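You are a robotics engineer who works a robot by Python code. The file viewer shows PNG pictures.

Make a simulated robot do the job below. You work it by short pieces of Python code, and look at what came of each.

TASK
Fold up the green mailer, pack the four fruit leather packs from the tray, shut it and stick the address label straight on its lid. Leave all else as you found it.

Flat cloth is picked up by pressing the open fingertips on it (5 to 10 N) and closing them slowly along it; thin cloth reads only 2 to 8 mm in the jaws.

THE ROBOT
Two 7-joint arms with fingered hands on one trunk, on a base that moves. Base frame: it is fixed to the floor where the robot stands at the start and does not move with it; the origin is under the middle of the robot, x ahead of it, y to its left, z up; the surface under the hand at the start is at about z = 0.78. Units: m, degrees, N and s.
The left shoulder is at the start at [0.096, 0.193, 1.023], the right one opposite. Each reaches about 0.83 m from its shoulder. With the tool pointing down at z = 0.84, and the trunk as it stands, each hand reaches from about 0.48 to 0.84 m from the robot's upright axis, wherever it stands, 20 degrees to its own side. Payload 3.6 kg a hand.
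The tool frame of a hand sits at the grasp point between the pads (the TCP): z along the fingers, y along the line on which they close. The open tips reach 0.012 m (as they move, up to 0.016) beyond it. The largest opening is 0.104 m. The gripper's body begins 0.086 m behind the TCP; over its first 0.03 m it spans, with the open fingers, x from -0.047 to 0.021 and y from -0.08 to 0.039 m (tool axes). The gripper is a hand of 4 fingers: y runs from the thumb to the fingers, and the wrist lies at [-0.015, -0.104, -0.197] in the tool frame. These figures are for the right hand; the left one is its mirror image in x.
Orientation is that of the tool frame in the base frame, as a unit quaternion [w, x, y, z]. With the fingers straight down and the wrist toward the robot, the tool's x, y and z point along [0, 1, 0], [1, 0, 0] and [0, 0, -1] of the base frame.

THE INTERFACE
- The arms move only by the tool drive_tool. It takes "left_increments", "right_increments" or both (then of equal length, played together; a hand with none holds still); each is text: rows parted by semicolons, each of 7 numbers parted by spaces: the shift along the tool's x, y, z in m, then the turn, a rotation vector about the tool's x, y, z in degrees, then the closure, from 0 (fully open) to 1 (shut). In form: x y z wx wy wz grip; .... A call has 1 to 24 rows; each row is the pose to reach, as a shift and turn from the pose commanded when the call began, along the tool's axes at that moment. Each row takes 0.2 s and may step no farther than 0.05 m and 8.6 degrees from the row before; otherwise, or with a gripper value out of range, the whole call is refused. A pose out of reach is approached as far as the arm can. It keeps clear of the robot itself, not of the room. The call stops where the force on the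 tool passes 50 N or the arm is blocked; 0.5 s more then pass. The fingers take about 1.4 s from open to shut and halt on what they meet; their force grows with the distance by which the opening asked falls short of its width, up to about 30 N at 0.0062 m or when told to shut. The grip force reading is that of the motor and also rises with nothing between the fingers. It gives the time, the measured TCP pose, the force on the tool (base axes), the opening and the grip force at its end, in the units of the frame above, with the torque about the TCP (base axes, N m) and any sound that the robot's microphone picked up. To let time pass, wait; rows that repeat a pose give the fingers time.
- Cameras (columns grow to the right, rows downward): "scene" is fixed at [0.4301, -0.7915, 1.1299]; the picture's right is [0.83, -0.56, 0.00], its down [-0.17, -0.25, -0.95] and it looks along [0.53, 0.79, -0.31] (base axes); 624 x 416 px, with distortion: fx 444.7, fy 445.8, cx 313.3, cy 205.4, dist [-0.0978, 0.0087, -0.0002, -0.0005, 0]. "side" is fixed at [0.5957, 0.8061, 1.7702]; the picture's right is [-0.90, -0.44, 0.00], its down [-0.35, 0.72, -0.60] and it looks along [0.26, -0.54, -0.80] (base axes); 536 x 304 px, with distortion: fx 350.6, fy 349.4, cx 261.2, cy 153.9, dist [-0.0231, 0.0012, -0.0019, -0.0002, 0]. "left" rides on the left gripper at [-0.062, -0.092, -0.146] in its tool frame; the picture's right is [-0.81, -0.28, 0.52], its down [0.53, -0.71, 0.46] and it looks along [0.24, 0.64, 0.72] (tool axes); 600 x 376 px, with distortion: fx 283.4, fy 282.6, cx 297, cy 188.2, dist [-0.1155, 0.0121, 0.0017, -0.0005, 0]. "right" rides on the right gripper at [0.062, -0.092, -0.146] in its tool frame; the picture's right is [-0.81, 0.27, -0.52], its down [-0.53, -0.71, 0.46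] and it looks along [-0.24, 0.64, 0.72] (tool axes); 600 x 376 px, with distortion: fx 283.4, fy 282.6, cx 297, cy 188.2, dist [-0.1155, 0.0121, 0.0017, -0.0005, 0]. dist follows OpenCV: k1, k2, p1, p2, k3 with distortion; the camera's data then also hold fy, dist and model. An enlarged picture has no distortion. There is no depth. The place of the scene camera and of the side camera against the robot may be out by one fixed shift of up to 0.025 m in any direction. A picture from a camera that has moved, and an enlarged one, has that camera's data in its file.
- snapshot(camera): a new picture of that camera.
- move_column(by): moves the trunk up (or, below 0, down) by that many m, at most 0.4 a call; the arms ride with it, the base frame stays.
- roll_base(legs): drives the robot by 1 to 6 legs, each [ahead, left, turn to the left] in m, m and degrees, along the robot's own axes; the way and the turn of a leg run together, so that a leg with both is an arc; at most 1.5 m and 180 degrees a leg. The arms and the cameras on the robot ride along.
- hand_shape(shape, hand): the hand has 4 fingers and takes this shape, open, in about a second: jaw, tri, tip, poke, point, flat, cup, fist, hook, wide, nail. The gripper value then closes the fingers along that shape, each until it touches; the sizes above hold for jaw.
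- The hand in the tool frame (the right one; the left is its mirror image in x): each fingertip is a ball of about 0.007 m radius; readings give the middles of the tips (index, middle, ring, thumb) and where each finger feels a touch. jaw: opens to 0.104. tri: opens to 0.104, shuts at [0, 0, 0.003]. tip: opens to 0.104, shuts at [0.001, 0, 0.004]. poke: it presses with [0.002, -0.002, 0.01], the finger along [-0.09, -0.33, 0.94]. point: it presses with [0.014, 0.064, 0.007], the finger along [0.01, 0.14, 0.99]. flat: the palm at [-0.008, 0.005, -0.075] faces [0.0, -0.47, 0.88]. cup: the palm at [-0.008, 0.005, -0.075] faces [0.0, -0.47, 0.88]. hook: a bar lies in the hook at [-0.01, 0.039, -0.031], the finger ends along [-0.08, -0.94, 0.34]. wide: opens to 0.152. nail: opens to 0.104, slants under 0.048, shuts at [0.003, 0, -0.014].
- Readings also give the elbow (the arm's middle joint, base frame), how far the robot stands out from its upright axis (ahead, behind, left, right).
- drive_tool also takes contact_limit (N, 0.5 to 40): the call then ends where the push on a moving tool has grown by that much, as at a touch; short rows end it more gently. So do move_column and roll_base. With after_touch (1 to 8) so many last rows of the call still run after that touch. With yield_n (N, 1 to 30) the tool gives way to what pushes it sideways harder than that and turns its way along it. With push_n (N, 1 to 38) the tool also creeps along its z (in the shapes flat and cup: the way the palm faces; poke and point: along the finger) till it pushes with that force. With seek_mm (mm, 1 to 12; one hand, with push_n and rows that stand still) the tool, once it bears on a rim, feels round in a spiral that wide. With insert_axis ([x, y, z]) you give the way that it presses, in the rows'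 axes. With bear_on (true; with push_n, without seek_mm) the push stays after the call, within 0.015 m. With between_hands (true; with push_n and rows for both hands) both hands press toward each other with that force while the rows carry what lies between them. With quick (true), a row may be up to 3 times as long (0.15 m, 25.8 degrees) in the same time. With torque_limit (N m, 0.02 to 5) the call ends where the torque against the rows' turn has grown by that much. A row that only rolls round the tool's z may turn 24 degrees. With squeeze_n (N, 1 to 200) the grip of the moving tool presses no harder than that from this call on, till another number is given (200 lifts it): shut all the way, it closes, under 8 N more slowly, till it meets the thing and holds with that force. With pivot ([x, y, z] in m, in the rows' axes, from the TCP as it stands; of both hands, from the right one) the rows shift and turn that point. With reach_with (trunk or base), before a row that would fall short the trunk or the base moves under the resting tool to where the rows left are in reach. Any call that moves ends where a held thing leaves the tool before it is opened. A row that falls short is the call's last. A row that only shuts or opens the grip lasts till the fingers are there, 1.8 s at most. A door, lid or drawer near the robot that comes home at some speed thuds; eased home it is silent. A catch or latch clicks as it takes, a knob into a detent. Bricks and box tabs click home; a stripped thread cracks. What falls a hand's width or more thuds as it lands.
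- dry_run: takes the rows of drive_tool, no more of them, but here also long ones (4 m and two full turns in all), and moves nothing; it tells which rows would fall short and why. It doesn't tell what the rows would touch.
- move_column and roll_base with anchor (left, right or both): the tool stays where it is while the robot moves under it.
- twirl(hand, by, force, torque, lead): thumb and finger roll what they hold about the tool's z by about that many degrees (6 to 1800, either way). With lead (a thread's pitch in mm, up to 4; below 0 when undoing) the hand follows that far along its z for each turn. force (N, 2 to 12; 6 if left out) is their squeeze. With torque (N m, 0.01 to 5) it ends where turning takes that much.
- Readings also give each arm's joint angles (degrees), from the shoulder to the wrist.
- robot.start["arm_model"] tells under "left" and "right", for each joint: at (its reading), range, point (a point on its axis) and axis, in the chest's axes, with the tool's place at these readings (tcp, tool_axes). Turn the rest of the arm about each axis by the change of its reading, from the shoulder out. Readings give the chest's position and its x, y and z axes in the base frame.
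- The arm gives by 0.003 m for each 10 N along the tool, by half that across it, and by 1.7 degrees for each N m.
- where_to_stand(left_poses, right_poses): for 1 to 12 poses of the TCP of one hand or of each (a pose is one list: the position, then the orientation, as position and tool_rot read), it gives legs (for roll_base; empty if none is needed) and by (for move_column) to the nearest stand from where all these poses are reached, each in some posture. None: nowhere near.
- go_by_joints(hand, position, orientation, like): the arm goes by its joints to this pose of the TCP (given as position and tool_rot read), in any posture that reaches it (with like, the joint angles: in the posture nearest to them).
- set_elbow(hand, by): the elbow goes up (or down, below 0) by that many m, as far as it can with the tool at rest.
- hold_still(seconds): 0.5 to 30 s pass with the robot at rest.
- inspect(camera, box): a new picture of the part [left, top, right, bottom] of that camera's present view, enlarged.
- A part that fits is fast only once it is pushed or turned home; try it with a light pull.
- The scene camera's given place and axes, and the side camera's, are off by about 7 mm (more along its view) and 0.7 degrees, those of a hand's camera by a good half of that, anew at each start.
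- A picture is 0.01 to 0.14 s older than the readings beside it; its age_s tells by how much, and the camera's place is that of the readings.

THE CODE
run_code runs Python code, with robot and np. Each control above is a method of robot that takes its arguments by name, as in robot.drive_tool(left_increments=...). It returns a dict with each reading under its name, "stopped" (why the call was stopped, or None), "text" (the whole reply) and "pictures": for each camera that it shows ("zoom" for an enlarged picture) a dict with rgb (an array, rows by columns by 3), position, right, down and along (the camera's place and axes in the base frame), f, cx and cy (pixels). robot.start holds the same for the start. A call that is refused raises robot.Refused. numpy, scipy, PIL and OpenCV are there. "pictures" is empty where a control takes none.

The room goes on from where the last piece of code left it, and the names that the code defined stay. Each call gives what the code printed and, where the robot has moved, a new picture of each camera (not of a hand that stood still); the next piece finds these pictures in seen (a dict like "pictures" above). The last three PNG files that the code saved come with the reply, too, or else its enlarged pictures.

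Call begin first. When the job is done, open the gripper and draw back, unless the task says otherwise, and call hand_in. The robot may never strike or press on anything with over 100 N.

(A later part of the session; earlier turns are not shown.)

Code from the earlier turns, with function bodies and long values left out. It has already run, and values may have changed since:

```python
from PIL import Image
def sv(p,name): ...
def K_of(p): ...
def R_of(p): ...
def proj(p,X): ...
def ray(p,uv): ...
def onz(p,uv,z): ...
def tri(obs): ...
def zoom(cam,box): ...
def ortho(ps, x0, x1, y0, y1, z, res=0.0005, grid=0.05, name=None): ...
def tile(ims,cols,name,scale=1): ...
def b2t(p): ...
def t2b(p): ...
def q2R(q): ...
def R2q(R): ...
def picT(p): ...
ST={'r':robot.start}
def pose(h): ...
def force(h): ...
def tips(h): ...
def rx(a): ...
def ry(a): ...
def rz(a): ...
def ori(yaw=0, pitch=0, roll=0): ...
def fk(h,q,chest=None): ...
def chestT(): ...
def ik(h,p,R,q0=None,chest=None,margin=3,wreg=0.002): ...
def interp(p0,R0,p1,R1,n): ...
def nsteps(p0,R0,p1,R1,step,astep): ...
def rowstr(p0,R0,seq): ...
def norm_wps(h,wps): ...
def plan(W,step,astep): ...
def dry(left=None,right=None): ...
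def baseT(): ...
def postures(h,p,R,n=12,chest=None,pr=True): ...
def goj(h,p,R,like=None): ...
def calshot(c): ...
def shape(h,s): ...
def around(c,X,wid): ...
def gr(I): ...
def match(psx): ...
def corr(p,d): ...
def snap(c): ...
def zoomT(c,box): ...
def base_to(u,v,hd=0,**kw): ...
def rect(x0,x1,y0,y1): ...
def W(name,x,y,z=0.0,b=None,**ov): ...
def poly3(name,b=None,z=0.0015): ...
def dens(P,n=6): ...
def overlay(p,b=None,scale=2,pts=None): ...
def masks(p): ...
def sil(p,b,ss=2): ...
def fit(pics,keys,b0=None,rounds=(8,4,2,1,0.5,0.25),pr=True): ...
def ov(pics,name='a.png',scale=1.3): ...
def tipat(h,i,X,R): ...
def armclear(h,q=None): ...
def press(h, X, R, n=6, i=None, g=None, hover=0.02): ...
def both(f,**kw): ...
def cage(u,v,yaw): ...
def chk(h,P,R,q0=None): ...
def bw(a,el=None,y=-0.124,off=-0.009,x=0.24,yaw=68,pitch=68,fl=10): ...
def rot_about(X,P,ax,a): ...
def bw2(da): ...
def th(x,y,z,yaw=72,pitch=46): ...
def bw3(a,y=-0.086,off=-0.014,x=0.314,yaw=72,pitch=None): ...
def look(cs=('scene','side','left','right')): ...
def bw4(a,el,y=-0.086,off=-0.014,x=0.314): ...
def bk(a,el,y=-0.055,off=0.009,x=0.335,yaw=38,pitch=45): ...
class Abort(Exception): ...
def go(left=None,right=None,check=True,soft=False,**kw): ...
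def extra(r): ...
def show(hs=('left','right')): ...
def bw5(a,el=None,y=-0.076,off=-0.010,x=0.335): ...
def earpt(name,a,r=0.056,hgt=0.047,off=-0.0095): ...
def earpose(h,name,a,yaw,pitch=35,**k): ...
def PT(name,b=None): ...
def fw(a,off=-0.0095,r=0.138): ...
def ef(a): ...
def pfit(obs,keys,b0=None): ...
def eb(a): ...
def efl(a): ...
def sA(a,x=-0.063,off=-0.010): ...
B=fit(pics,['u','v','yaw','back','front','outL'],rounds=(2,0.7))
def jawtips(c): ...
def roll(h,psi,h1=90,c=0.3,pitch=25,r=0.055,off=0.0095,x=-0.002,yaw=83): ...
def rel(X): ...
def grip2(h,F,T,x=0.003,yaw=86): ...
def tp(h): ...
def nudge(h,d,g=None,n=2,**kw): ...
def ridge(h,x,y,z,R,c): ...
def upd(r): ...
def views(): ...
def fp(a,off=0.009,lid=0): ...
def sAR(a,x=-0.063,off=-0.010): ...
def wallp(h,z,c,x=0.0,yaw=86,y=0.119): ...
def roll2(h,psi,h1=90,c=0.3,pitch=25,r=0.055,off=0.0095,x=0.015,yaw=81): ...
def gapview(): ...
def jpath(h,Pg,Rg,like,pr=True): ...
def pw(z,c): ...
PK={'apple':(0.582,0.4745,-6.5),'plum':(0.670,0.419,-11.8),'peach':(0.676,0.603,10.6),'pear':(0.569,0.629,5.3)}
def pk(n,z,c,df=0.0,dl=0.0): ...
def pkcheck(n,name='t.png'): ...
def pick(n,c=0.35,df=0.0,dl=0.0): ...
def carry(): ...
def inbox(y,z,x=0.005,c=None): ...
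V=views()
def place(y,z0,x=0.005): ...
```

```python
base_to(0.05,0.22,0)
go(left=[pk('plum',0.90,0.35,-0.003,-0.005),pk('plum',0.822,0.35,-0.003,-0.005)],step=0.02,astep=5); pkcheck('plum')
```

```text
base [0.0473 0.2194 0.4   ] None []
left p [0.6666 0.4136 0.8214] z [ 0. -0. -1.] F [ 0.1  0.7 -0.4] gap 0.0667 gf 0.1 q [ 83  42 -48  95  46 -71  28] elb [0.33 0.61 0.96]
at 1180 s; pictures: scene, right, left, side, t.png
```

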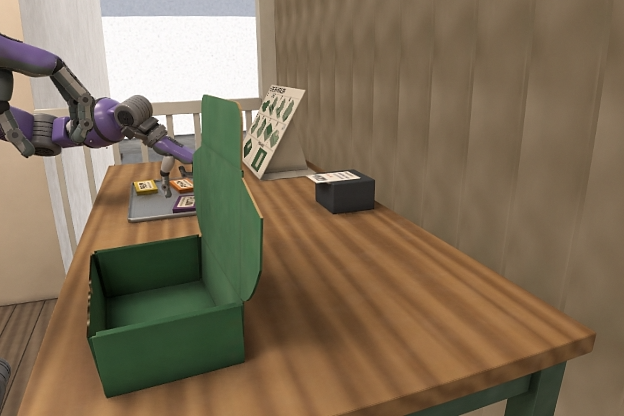

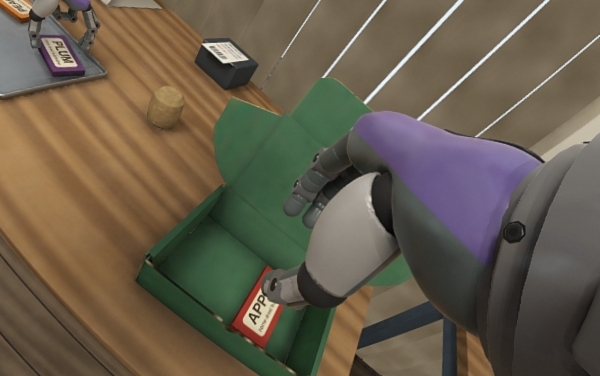

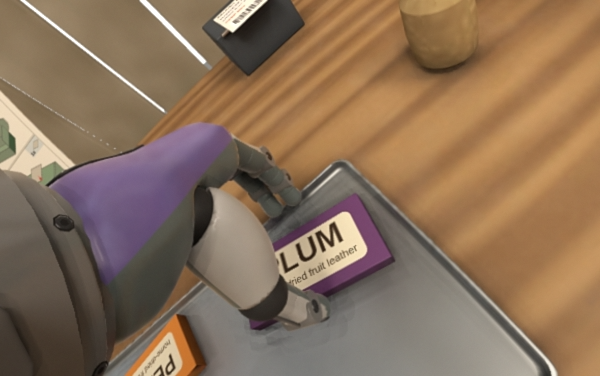

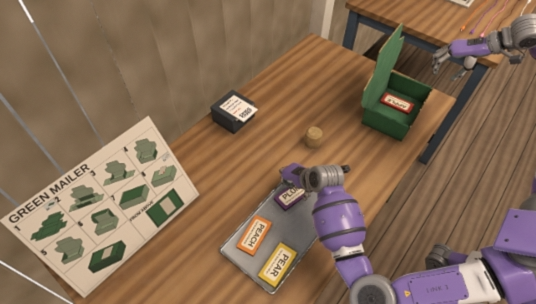

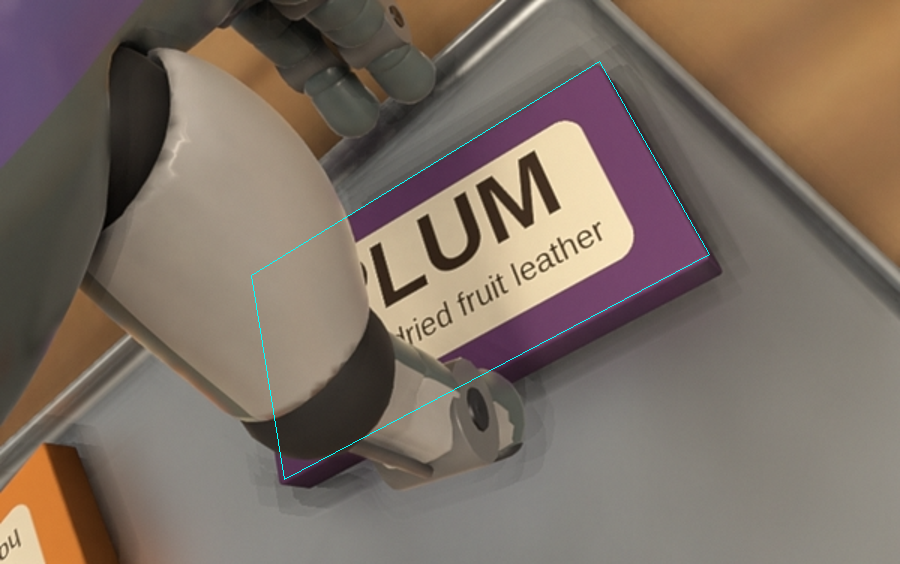

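```python
pick('plum',df=-0.003,dl=-0.005)
```

```text
STOPPED stopped in row 7 (left hand): the force on the tool changed by as much as was asked; the commanded pose now lies on the row's line, as far along as the tool got
left p [0.6655 0.4145 0.7966] z [-0.    0.01 -1.  ] F [0.8 1.  1. ] gap 0.0667 gf 0.1 q [ 81  41 -49  94  43 -68  27] elb [0.33 0.6  0.95] {'m': [0.012, 0.04, 0.013]}
left p [0.6662 0.4151 0.795 ] z [-0.    0.01 -1.  ] F [-0.3 -0.3 -0.2] gap 0.0507 gf 8.4 q [ 81  41 -49  94  44 -68  27] elb [0.33 0.6  0.95] {'i': [-0.009, 0.027, 0.004], 'm': [0.009, 0.028, 0.003], 't': [-0.0, -0.029, 0.003]}
left p [0.6662 0.4135 0.8273] z [-0.    0.01 -1.  ] F [-0.4 -0.3 -0.7] gap 0.0507 gf 9.1 q [ 83  42 -47  96  45 -72  27] elb [0.33 0.61 0.97] {'i': [-0.009, 0.028, 0.004], 'm': [0.009, 0.027, 0.004], 't': [0.0, -0.029, 0.002]}
at 1186 s; pictures: scene, left, side
```

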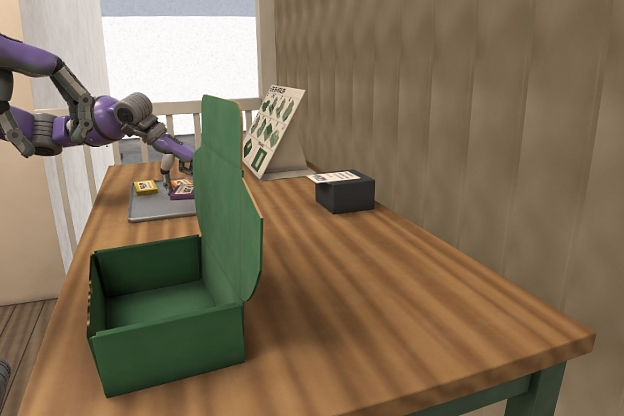

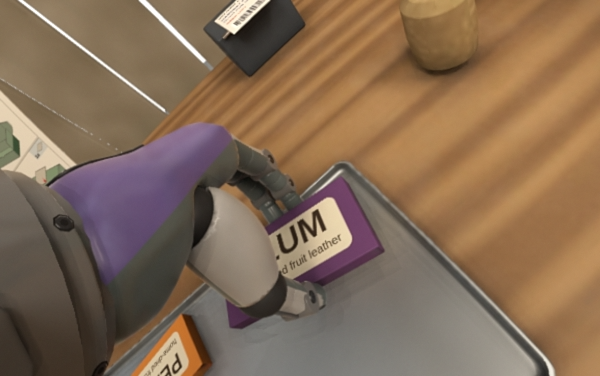

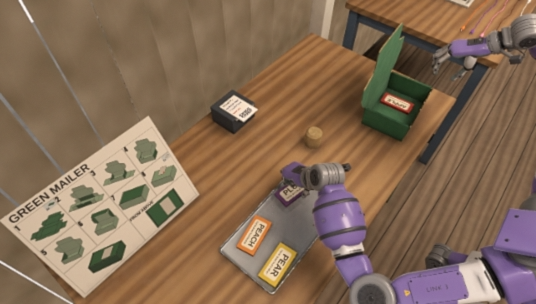

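```python
carry()
go(left=[inbox(0.04,0.13,0.0),inbox(0.037,0.10,0.0)],step=0.015,astep=5)
place(0.037,0.015,0.0)
```

```text
base [ 0.0326 -0.1946 -0.2   ] None []
left p [ 0.5851 -0.0817  0.8788] z [ 0.  0. -1.] F [-0.5 -0.5 -0.9] gap 0.0503 gf 8.8 q [ 91  36 -44  87  89 -86 -46] elb [0.35 0.16 0.98] {'i': [-0.009, 0.027, 0.004], 'm': [0.009, 0.026, 0.004], 't': [0.0, -0.029, 0.003]}
   STOPPED stopped in row 10 (left hand): the force on the tool changed by as much as was asked; the commanded pose now lies on the row's line, as far along as the tool got
left p [ 0.5844 -0.0837  0.7946] z [ 0.  0. -1.] F [0.8 0.1 0.4] gap 0.0504 gf 9.1 q [ 83  34 -46  83  85 -79 -53] elb [0.34 0.15 0.95] {'i': [-0.009, 0.027, 0.004], 'm': [0.008, 0.027, 0.003], 't': [0.001, -0.029, 0.004]}
tips [-0.0101, 0.004, 0.0098] [0.0077, 0.003, 0.0117] [0.0233, 0.039, 0.0785] [-0.0009, 0.069, 0.0116]
left p [ 0.5846 -0.0837  0.7947] z [ 0.  0. -1.] F [0.2 0.1 0.3] gap 0.0652 gf 0.1 q [ 83  34 -46  83  85 -79 -53] elb [0.34 0.15 0.95] {'m': [0.013, 0.041, 0.012]}
left p [ 0.531  -0.0114  0.9305] z [-0.01  0.   -1.  ] F [-0.5 -0.1  0.4] gap 0.067 gf 0.0 q [ 83  56 -34 115  81 -80  -4] elb [0.28 0.25 1.  ]
at 1208 s; pictures: scene, right, left, side
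```

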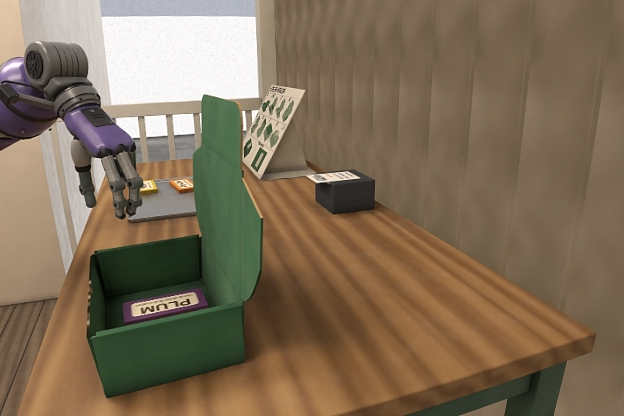

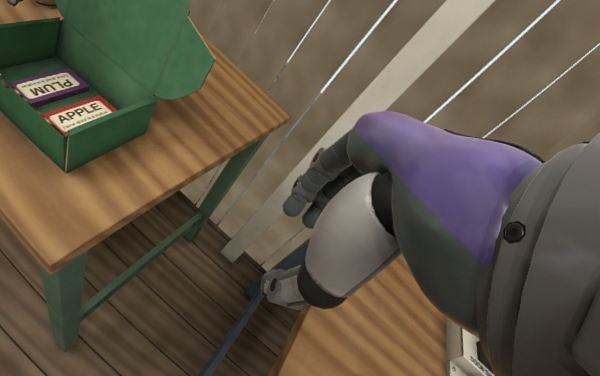

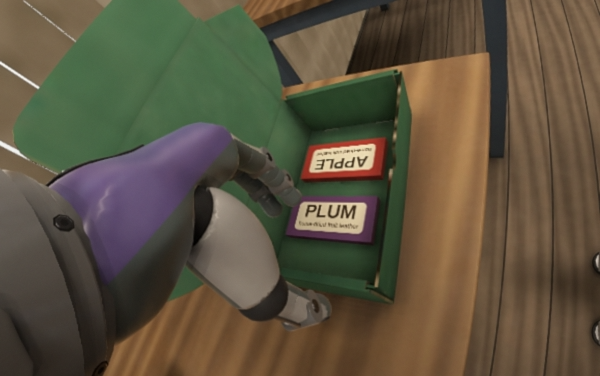

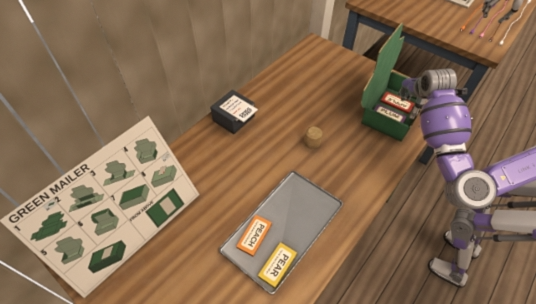

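```python
base_to(0.05,0.36,0)
go(left=[pk('peach',0.90,0.27,-0.007,0.004),pk('peach',0.815,0.27,-0.007,0.004)],step=0.02,astep=5); pkcheck('peach')
go(left=[pk('peach',0.790,0.27,-0.007,0.004)],step=0.002,contact_limit=2); print(np.round(tips('left'),4))
```

```text
base [ 0.05    0.3537 -0.1   ] None []
left p [0.6684 0.6054 0.8152] z [-0. -0. -1.] F [-0.5  0.1 -0.1] gap 0.0762 gf 0.0 q [ 79  44 -44  97  35 -78  47] elb [0.32 0.75 0.95] 
   STOPPED stopped in row 12 (left hand): the force on the tool changed by as much as was asked; the commanded pose now lies on the row's line, as far along as the tool got
left p [0.6685 0.6044 0.7951] z [ 0.  0. -1.] F [-1.1  0.   1.4] gap 0.0762 gf 0.1 q [ 77  44 -45  96  32 -76  47] elb [0.32 0.75 0.95] {'m': [0.011, 0.044, 0.012]}
[[0.7144 0.6037 0.7913]
 [0.711  0.6208 0.7916]
 [0.6571 0.6263 0.8511]
 [0.6225 0.5958 0.7914]]
at 1220 s; pictures: scene, right, left, side, t.png
```

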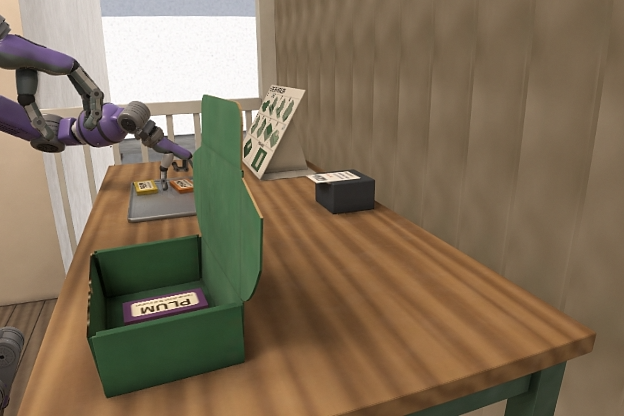

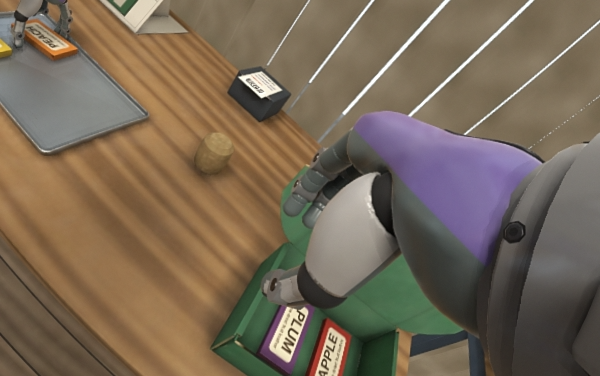

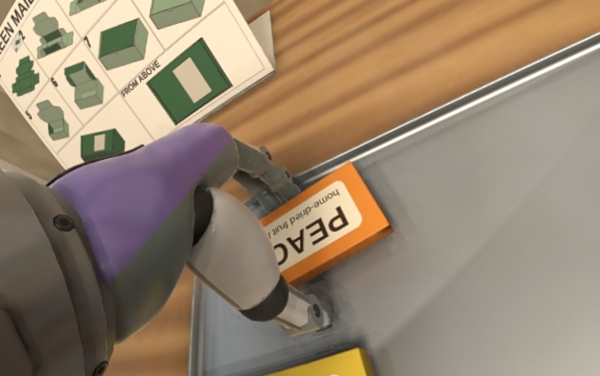

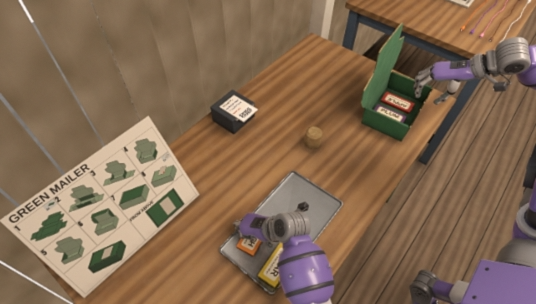

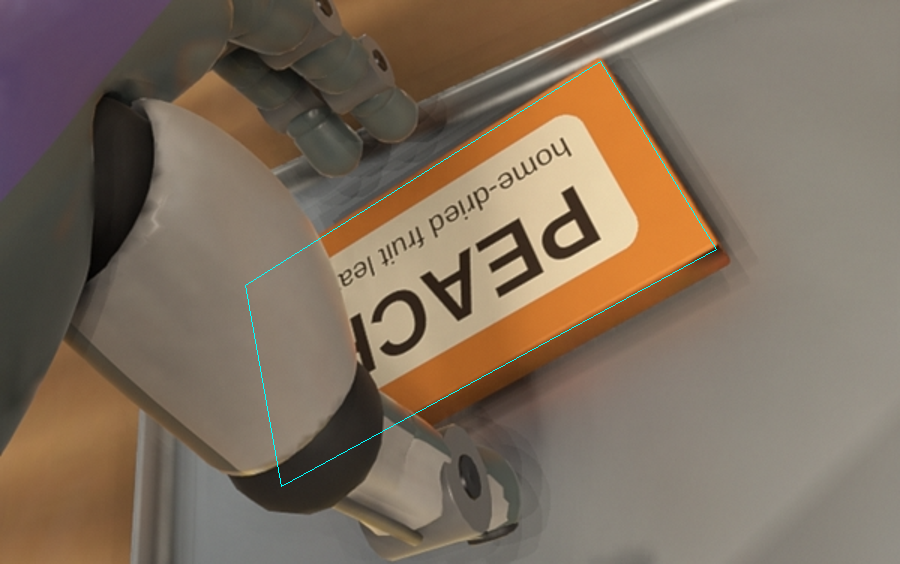

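```python
p,R=pose('left'); go(left=[(p+[0,0,0.001],R,0.7)]*9,squeeze_n=9,soft=True)
p,R=pose('left'); go(left=[(p+[0,0,0.03],R)],step=0.006,soft=True); print(ST['r']['left_fingertips'])
Image.fromarray(snap('left')['rgb']).save('t.png')
assert 0.045<ST['r']['left_finger_gap']<0.058 and ST['r']['left_grip_force']>5
p,R=pose('left'); go(left=[(np.array([p[0],p[1],0.90]),R),(np.array([0.55,0.56,0.93]),ori(-50,0))],step=0.02,astep=5,quiet=True)
base_to(0.035,-0.20,0)
go(left=[inbox(-0.02,0.13,0.009),inbox(-0.040,0.10,0.009)],step=0.015,astep=5)
```

```text
left p [0.6684 0.6043 0.7955] z [ 0.  0. -1.] F [ 0.7 -1.4  0.3] gap 0.0501 gf 9.4 q [ 77  44 -45  96  32 -76  47] elb [0.32 0.75 0.95] {'i': [-0.01, 0.028, 0.004], 'm': [0.009, 0.027, 0.005], 't': [0.0, -0.029, 0.002]}
left p [0.6686 0.604  0.8265] z [ 0.  0. -1.] F [ 0.1  0.2 -0.4] gap 0.0501 gf 8.4 q [ 80  44 -44  97  35 -80  46] elb [0.32 0.75 0.96] {'i': [-0.01, 0.029, 0.004], 'm': [0.008, 0.027, 0.004], 't': [0.0, -0.028, 0.002]}
[[-0.008, 0.0334, 0.0044], [0.009, 0.0327, 0.0031], [0.0248, -0.0057, -0.0654], [-0.0006, -0.0347, 0.0025]]
base [ 0.0343 -0.1994  0.    ] None []
left p [ 0.6008 -0.1568  0.8799] z [-0.  0. -1.] F [-0.3  0.1 -0.5] gap 0.0501 gf 9.1 q [ 94  25 -46  82  83 -85 -41] elb [0.38 0.1  0.98] {'i': [-0.009, 0.028, 0.004], 'm': [0.009, 0.027, 0.004], 't': [0.001, -0.028, 0.002]}
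at 1237 s; pictures: scene, right, left, side, t.png
```

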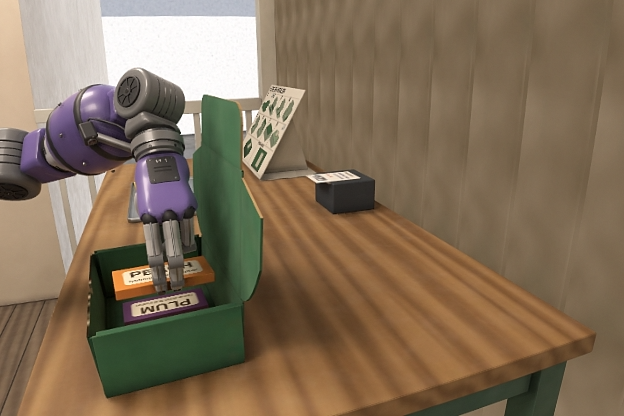

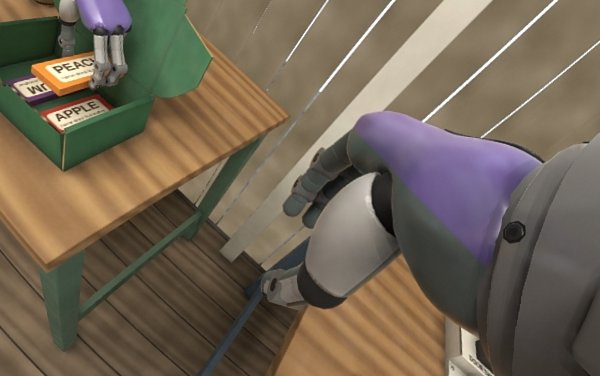

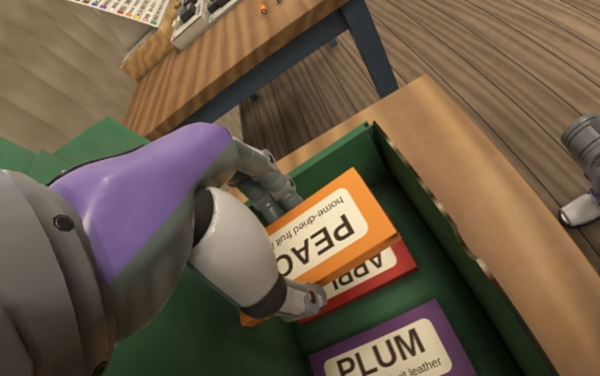

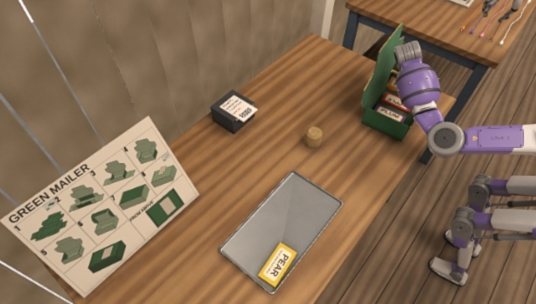

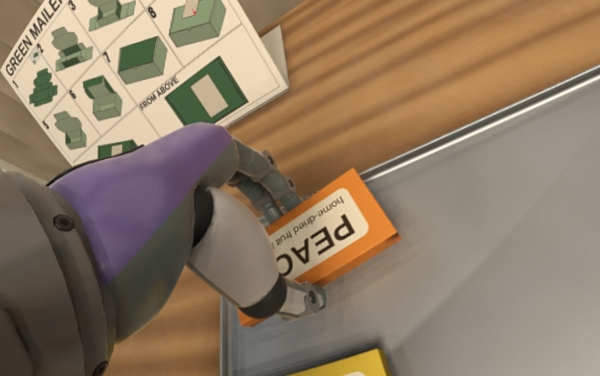

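```python
place(-0.040,0.027,0.009)
Image.fromarray(snap('left')['rgb']).save('b.png')
base_to(0.0,0.38,0)
go(left=[pk('pear',0.90,0.27,0.008,-0.006),pk('pear',0.815,0.27,0.008,-0.006)],step=0.02,astep=5); pkcheck('pear')
go(left=[pk('pear',0.790,0.27,0.008,-0.006)],step=0.002,contact_limit=2); print(np.round(tips('left'),4))
```

```text
STOPPED stopped in row 9 (left hand): the force on the tool changed by as much as was asked; the commanded pose now lies on the row's line, as far along as the tool got
left p [ 0.6009 -0.1578  0.8091] z [ 0.  0. -1.] F [1.  0.1 0.7] gap 0.0505 gf 9.3 q [ 87  24 -48  78  80 -79 -48] elb [0.37 0.1  0.95] {'i': [-0.009, 0.027, 0.004], 'm': [0.008, 0.027, 0.004], 't': [-0.0, -0.029, 0.003]}
tips [0.0003, -0.0725, 0.0243] [0.0184, -0.07, 0.0248] [0.0342, -0.0353, 0.0944] [0.0088, -0.0039, 0.0257]
left p [ 0.601  -0.1578  0.809 ] z [ 0.  0. -1.] F [-0.1 -0.2  0.1] gap 0.0639 gf 0.0 q [ 87  24 -48  78  80 -80 -48] elb [0.37 0.1  0.95] 
left p [ 0.5298 -0.0096  0.9318] z [ 0.01 -0.   -1.  ] F [ 0.9  0.2 -0.2] gap 0.0664 gf 0.0 q [ 80  56 -31 116  81 -81  -4] elb [0.27 0.24 0.99] 
base [ 0.0074  0.3826 -0.4   ] None []
left p [0.5767 0.6236 0.8152] z [-0.  0. -1.] F [-1.5  1.3  0.3] gap 0.0758 gf 0.0 q [ 71  49 -39 108  35 -80  45] elb [0.24 0.79 0.95] 
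   STOPPED stopped in row 9 (left hand): the force on the tool changed by as much as was asked; the commanded pose now lies on the row's line, as far along as the tool got
left p [0.5767 0.624  0.8027] z [-0.  0. -1.] F [-0.9 -0.6  0.6] gap 0.0757 gf 0.0 q [ 70  49 -40 108  35 -78  46] elb [0.24 0.8  0.94] {'t': [0.001, -0.047, 0.01]}
[[0.6213 0.618  0.799 ]
 [0.6203 0.6372 0.799 ]
 [0.5676 0.6486 0.859 ]
 [0.5315 0.6202 0.8   ]]
at 1260 s; pictures: scene, right, left, side, b.png, t.png
```

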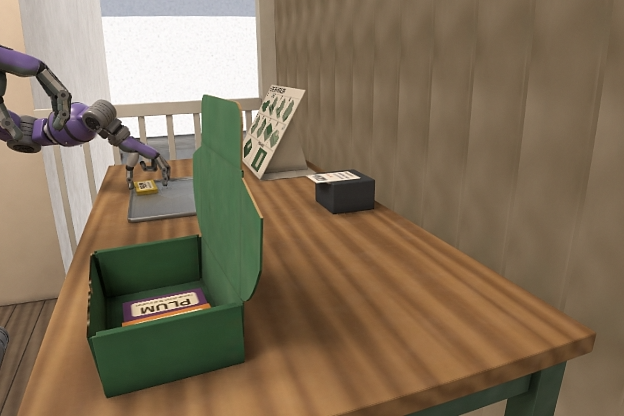

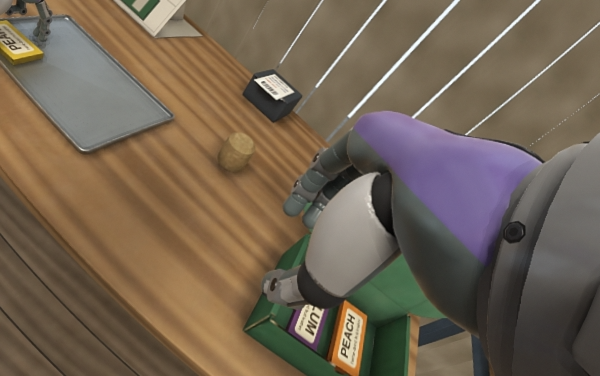

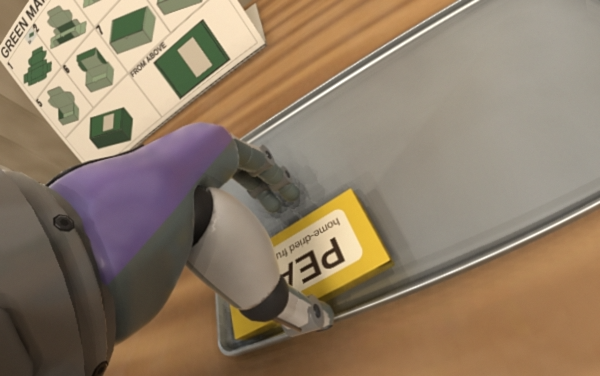

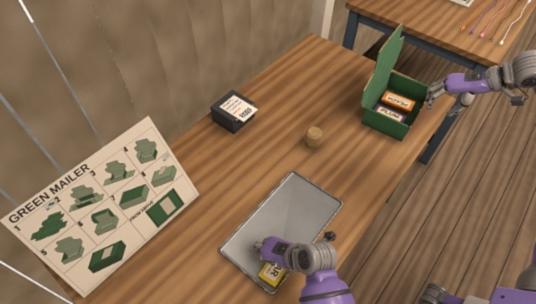

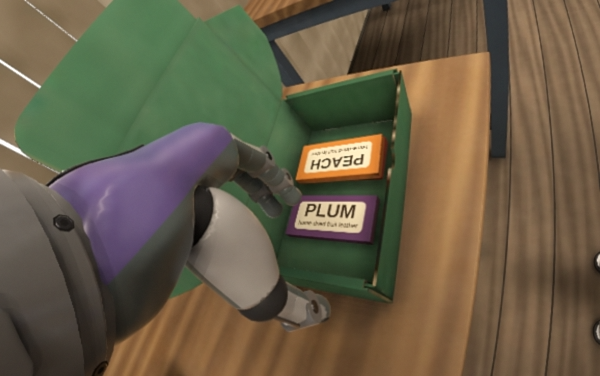

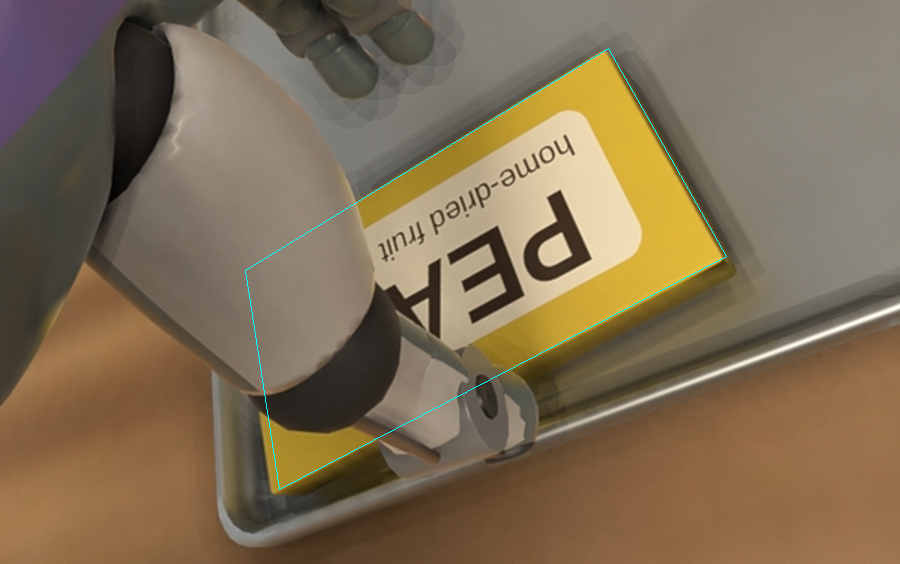

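```python
p,R=pose('left'); f=rz(5.3)@[1,0,0]
go(left=[(p+f*0.004+[0,0,-0.0015],R),(p+f*0.008+[0,0,-0.004],R),(p+f*0.018+[0,0,-0.0055],R)],step=0.002,contact_limit=6); print(np.round(tips('left'),4))
Z=zoomT('left',[200,120,480,376]); I1=ortho(Z,0.51,0.67,0.54,0.72,0.794,res=0.0003,grid=0.02); I1.save('t.png')
```

```text
STOPPED stopped in row 7 (left hand): the force on the tool changed by as much as was asked; the commanded pose now lies on the row's line, as far along as the tool got
left p [0.5824 0.6236 0.8006] z [-0.01 -0.   -1.  ] F [-2.9  0.2  4.2] gap 0.0749 gf 0.0 q [ 71  48 -40 106  35 -78  45] elb [0.25 0.79 0.94] {'t': [0.004, -0.048, 0.01]}
[[0.6269 0.6174 0.7963]
 [0.6259 0.6366 0.7963]
 [0.574  0.6484 0.8569]
 [0.5361 0.6196 0.7974]]
at 1262 s; pictures: scene, left, side, t.png
```

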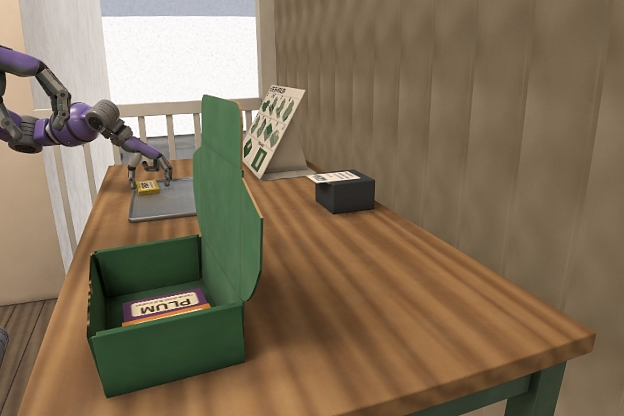

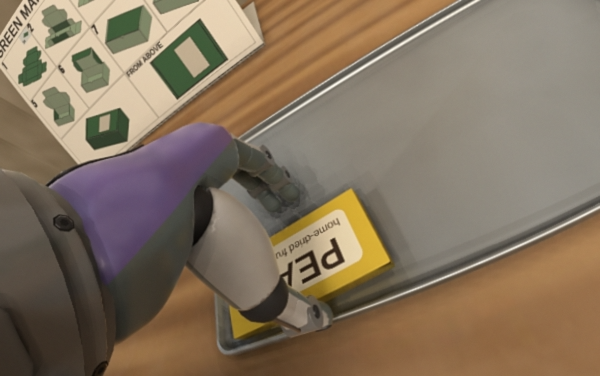

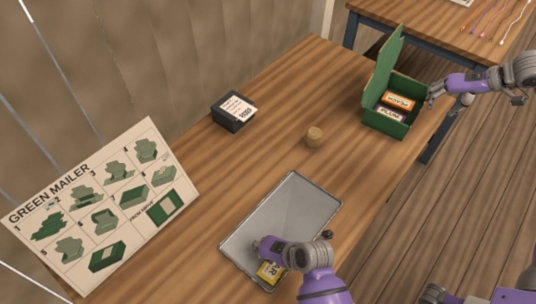

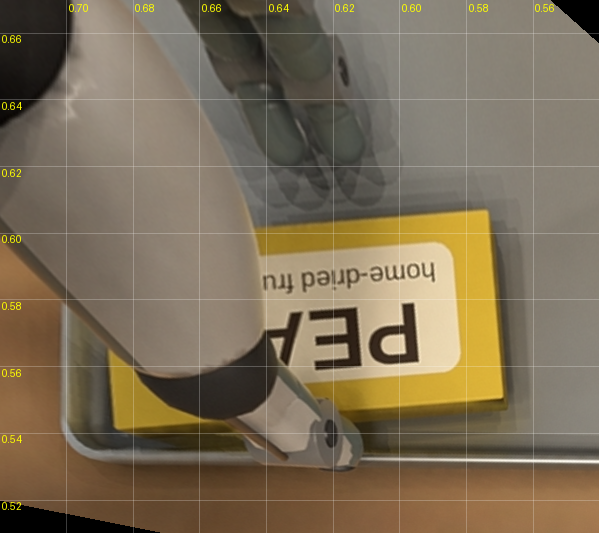

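```python
p,R=pose('left'); go(left=[(p+[0,0,0.003],R)]*2,step=0.002)
p,R=pose('left'); z0=min(p[2],0.8025); go(left=[(np.r_[(p+f*0.004)[:2],z0],R),(np.r_[(p+f*0.008)[:2],z0-0.002],R),(np.r_[(p+f*0.018)[:2],z0-0.004],R)],step=0.002,contact_limit=3); print(np.round(tips('left'),4))
Z=zoomT('left',[200,120,480,376]); I1=ortho(Z,0.51,0.67,0.54,0.72,0.795,res=0.0003,grid=0.02); I1.save('t.png')
```

```text
left p [0.5827 0.6234 0.8023] z [-0.01  0.   -1.  ] F [-1.   1.3  4.1] gap 0.077 gf 0.0 q [ 71  48 -40 106  35 -77  45] elb [0.25 0.79 0.94] {'t': [0.002, -0.046, 0.01]}
   STOPPED stopped in row 8 (left hand): the force on the tool changed by as much as was asked; the commanded pose now lies on the row's line, as far along as the tool got
left p [0.5936 0.6255 0.8002] z [-0.01 -0.   -1.  ] F [-2.6 -0.6  3.5] gap 0.0762 gf 0.0 q [ 72  47 -40 103  36 -77  43] elb [0.25 0.78 0.94] {'t': [0.002, -0.048, 0.01]}
[[0.6381 0.6192 0.7961]
 [0.6371 0.6384 0.7961]
 [0.585  0.6503 0.8564]
 [0.5489 0.6216 0.7983]]
at 1265 s; pictures: scene, left, side, t.png
```

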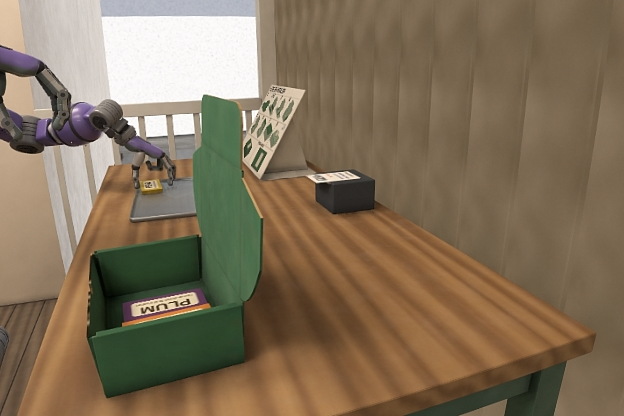

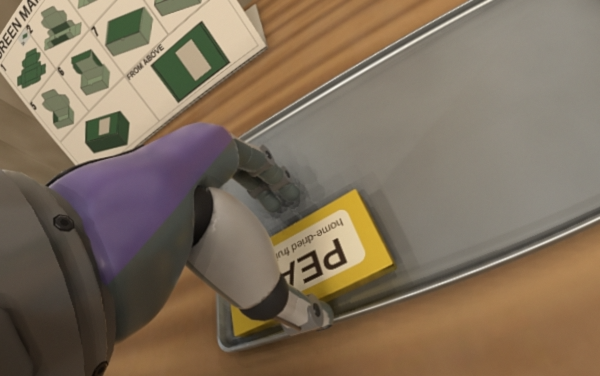

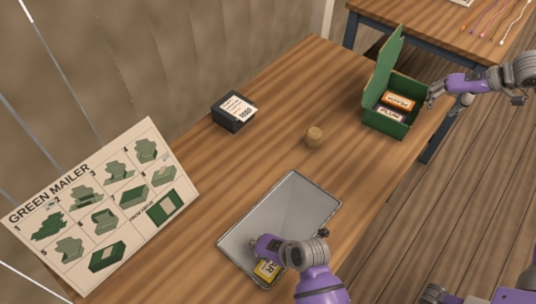

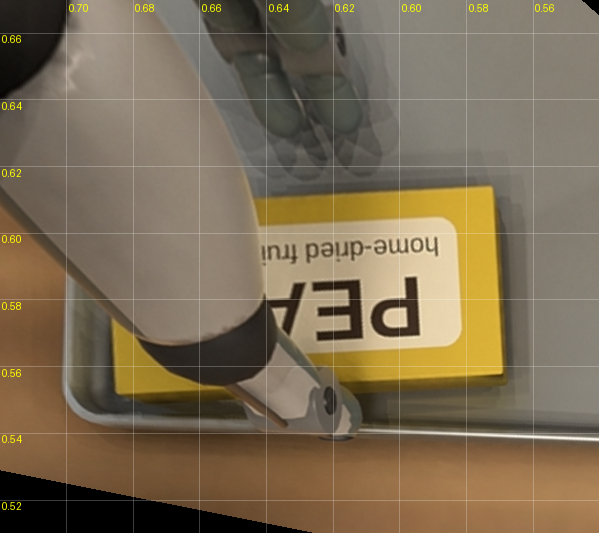

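```python
p,R=pose('left'); go(left=[(p+[0,0,0.008],R),(p+[0,0,0.02],R)],step=0.004)
PK['pear']=(0.583,0.6285,3.0)
go(left=[pk('pear',0.815,0.27,0.0115,-0.046)]*2,step=0.01); pkcheck('pear'); print(np.round(tips('left')[3],4))
go(left=[pk('pear',0.7975,0.27,0.0115,-0.046)],step=0.002,contact_limit=1.2); print(np.round(tips('left')[3],4))
```

```text
left p [0.5924 0.6253 0.8182] z [-0. -0. -1.] F [-0.7 -0.1  0.8] gap 0.076 gf 0.1 q [ 74  48 -40 104  37 -79  43] elb [0.25 0.79 0.95] 
left p [0.5969 0.583  0.8155] z [ 0.  0. -1.] F [-0.7  0.3  0.2] gap 0.0761 gf 0.1 q [ 75  42 -42 104  33 -81  44] elb [0.27 0.76 0.94] 
[0.5512 0.5799 0.8122]
   STOPPED stopped in row 9 (left hand): the force on the tool changed by as much as was asked; the commanded pose now lies on the row's line, as far along as the tool got
left p [0.5979 0.5837 0.8034] z [ 0. -0. -1.] F [ 0.3 -0.  -0.7] gap 0.0761 gf 0.1 q [ 74  42 -42 103  32 -79  44] elb [0.27 0.76 0.94] {'t': [-0.004, -0.052, 0.012]}
[0.5521 0.581  0.8001]
at 1270 s; pictures: scene, left, side, t.png
```

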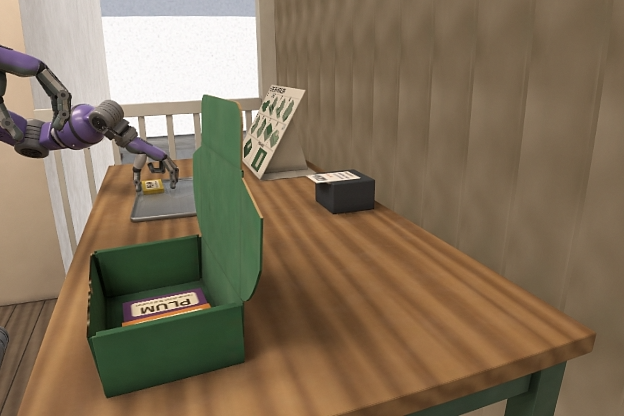

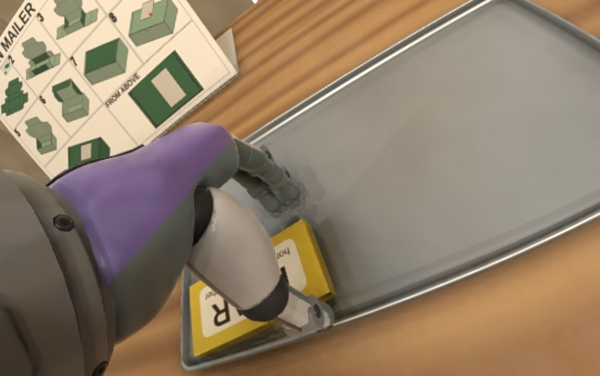

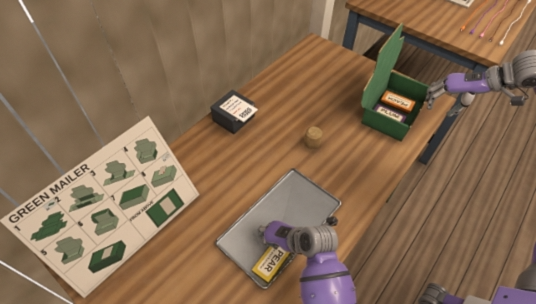

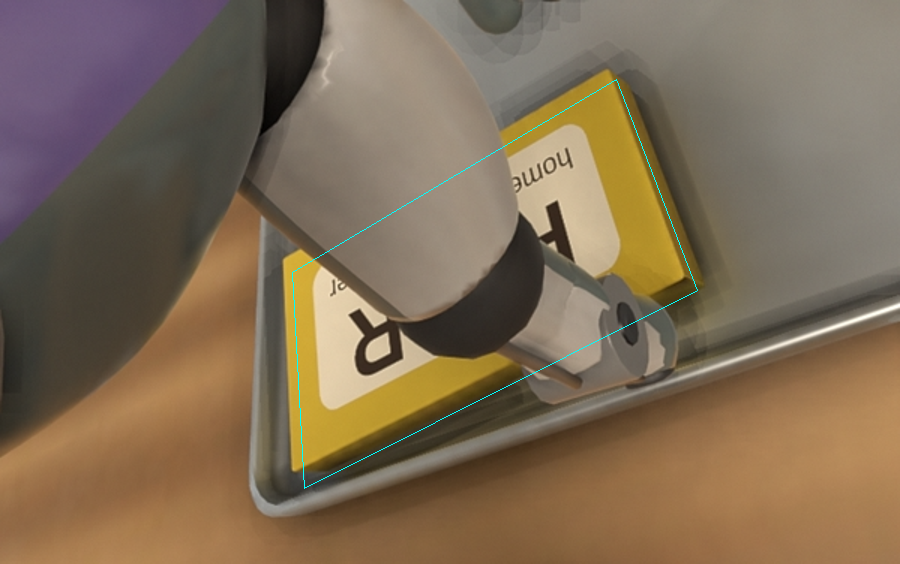

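```python
p,R=pose('left'); f=rz(3)@[1,0,0]
go(left=[(p+[0,0,0.001],R),(p+f*0.007+[0,0,0.001],R)],step=0.002,contact_limit=1.5); print(np.round(tips('left')[3],4))
p,R=pose('left')
go(left=[(p+f*0.004+[0,0,-0.003],R),(p+f*0.010+[0,0,-0.006],R),(p+f*0.02+[0,0,-0.006],R)],step=0.002,contact_limit=1.8); print(np.round(tips('left')[3],4))
Z=zoomT('left',[150,130,450,376]); I1=ortho(Z,0.52,0.68,0.54,0.72,0.795,res=0.0003,grid=0.02); I1.save('t.png')
```

```text
left p [0.6034 0.5843 0.8037] z [ 0. -0. -1.] F [-0.   0.1  0.4] gap 0.076 gf 0.1 q [ 75  41 -42 102  32 -79  43] elb [0.27 0.76 0.94] 
[0.5577 0.5816 0.8004]
left p [0.6236 0.5849 0.7966] z [ 0. -0. -1.] F [-0.1 -0.  -0.4] gap 0.0755 gf 0.1 q [ 76  39 -43  96  32 -77  41] elb [0.28 0.75 0.93] 
[0.5779 0.5822 0.7933]
at 1274 s; pictures: scene, left, side, t.png
```

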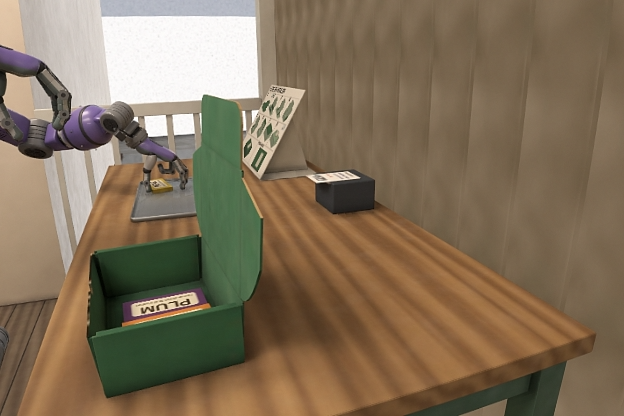

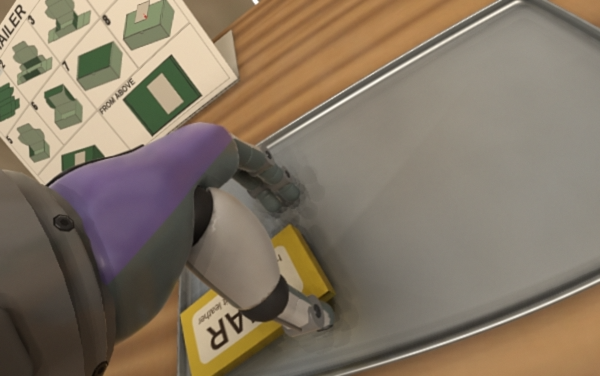

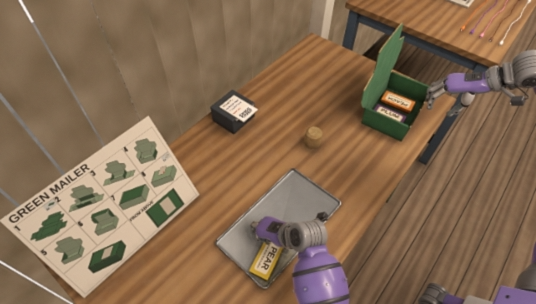

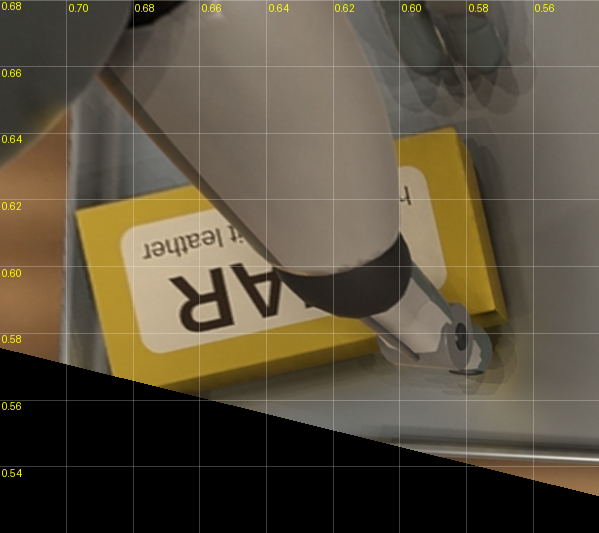

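```python
p,R=pose('left'); go(left=[(p-f*0.003+[0,0,0.002],R),(p-f*0.003+[0,0,0.022],R)],step=0.005,quiet=True)
PK['pear']=(0.602,0.6345,12.4)
go(left=[pk('pear',0.818,0.35,0.002,-0.006)]*2,step=0.01); pkcheck('pear')
pick('pear',df=0.002,dl=-0.006)
```

```text
left p [0.6055 0.6293 0.8195] z [ 0.  0. -1.] F [0.3 0.6 0.5] gap 0.0675 gf 0.1 q [ 74  44 -39 102  31 -83  48] elb [0.26 0.77 0.94] 
   STOPPED stopped in row 5 (left hand): the force on the tool changed by as much as was asked; the commanded pose now lies on the row's line, as far along as the tool got
left p [0.6053 0.6298 0.7964] z [ 0.  0. -1.] F [ 0.2  0.7 -0.2] gap 0.0678 gf 0.1 q [ 72  43 -39 100  29 -80  48] elb [0.26 0.77 0.93] {'m': [0.013, 0.041, 0.012]}
left p [0.605  0.6287 0.7971] z [ 0.  0. -1.] F [ 0.  -1.   0.5] gap 0.0504 gf 9.2 q [ 72  43 -39 100  29 -80  48] elb [0.26 0.77 0.94] {'i': [-0.009, 0.027, 0.004], 'm': [0.008, 0.027, 0.003], 't': [-0.0, -0.029, 0.003]}
left p [0.6057 0.6286 0.8276] z [ 0.  0. -1.] F [-0.1  0.9  0.5] gap 0.0501 gf 8.4 q [ 75  44 -38 102  32 -84  48] elb [0.27 0.77 0.94] {'i': [-0.009, 0.027, 0.005], 'm': [0.009, 0.027, 0.004], 't': [0.0, -0.029, 0.004]}
at 1282 s; pictures: scene, left, side, t.png
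```

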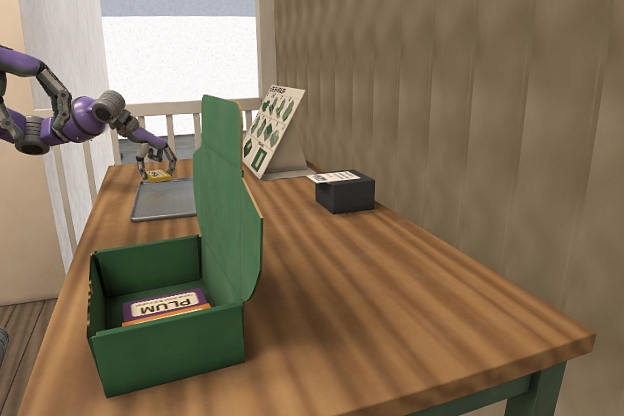

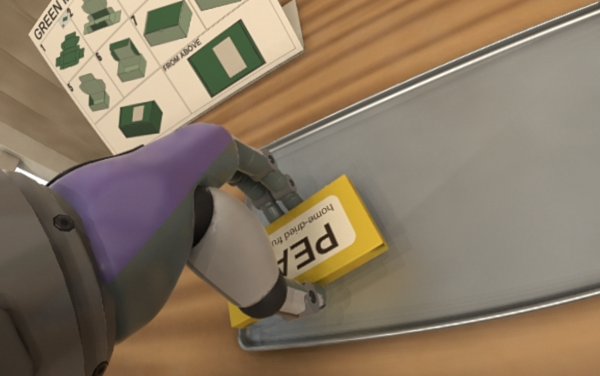

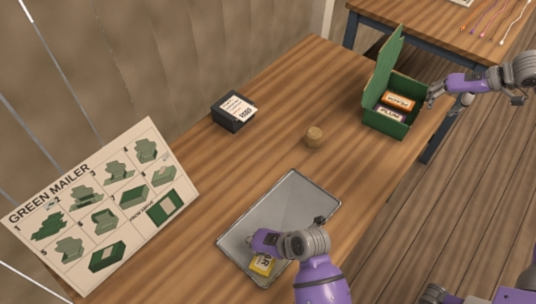

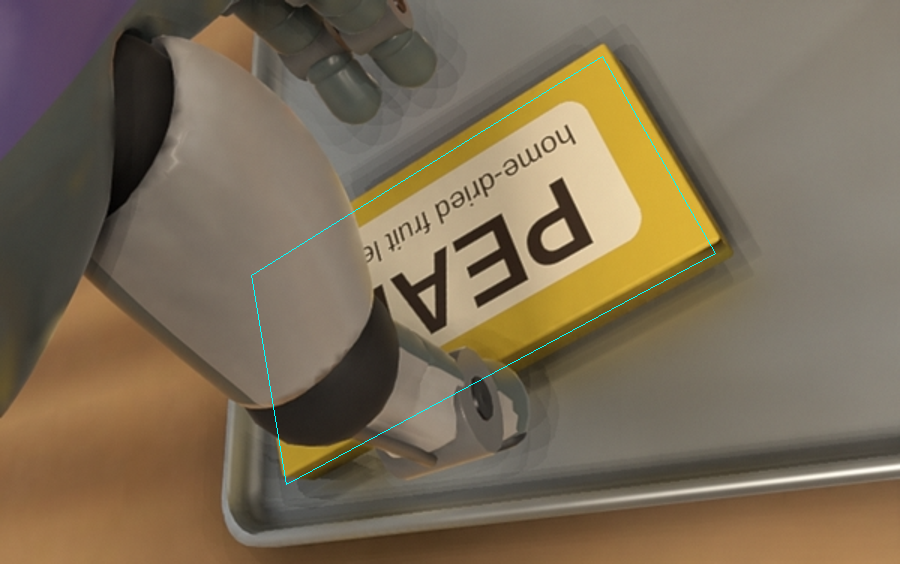

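```python
show()
print(pose('left'), baseT())
print(B)
```

```text
left p [0.6057 0.6286 0.8276] z [ 0.  0. -1.] F [-0.1  0.9  0.5] gap 0.0501 gf 8.4 q [ 75  44 -38 102  32 -84  48] elb [0.27 0.77 0.94] {'i': [-0.009, 0.027, 0.005], 'm': [0.009, 0.027, 0.004], 't': [0.0, -0.029, 0.004]}
right p [0.4391 0.0637 1.04  ] z [ 0.17  0.05 -0.98] F [-0.8  0.3  0.6] gap 0.0402 gf 0.0 q [103  97 -48 130  91 -62  22] elb [ 0.07 -0.12  1.13] 
(array([0.6057, 0.6286, 0.8276]), array([[-0.2176,  0.976 ,  0.0011],
       [ 0.976 ,  0.2176,  0.0017],
       [ 0.0014,  0.0014, -1.    ]])) [ 0.0074  0.3825 -0.4   ]
{'u': 0.5884999999999999, 'v': -0.11875, 'yaw': 4.65, 'front': 88.0, 'back': 88, 'lid': -1.875, 'tuck': 0, 'efL': 90, 'ebL': 90, 'flL': 0.0, 'outL': 90, 'spL': 88, 'inL': 92, 'efR': 90, 'ebR': 90, 'flR': -1.625, 'outR': 90, 'spR': 88, 'inR': 92}
at 1282 s; pictures: none, as the robot has not moved
```

```python
p,R=pose('left'); go(left=[([p[0],p[1],0.90],R),([0.51,0.58,0.93],ori(-50,0))])
base_to(0.035,-0.20,0)
go(left=[inbox(0.04,0.13,0.0),inbox(0.037,0.10,0.0)])
show()
```

```text
left p [0.5091 0.5812 0.9295] z [-0.  0. -1.] F [ 0.8  0.6 -0.9] gap 0.0501 gf 8.8 q [ 78  54 -28 113  80 -84  -8] elb [0.24 0.82 0.99] {'i': [-0.01, 0.027, 0.005], 'm': [0.009, 0.027, 0.004], 't': [-0.001, -0.028, 0.004]}
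base [ 0.0358 -0.2065  0.    ] None []
left p [ 0.5856 -0.0813  0.8803] z [ 0.01  0.01 -1.  ] F [ 0.3 -0.3  0.3] gap 0.0502 gf 8.6 q [ 88  34 -39  87  86 -90 -47] elb [0.35 0.14 0.97] {'i': [-0.01, 0.027, 0.004], 'm': [0.009, 0.027, 0.004], 't': [-0.0, -0.029, 0.003]}
left p [ 0.5856 -0.0813  0.8803] z [ 0.01  0.01 -1.  ] F [ 0.3 -0.3  0.3] gap 0.0502 gf 8.6 q [ 88  34 -39  87  86 -90 -47] elb [0.35 0.14 0.97] {'i': [-0.01, 0.027, 0.004], 'm': [0.009, 0.027, 0.004], 't': [-0.0, -0.029, 0.003]}
right p [ 0.4702 -0.5186  1.0397] z [ 0.17  0.05 -0.98] F [ 1.1  0.1 -0.6] gap 0.0402 gf 0.1 q [103  97 -48 130  91 -62  22] elb [ 0.1  -0.71  1.13]
at 1293 s; pictures: scene, right, left, side
```

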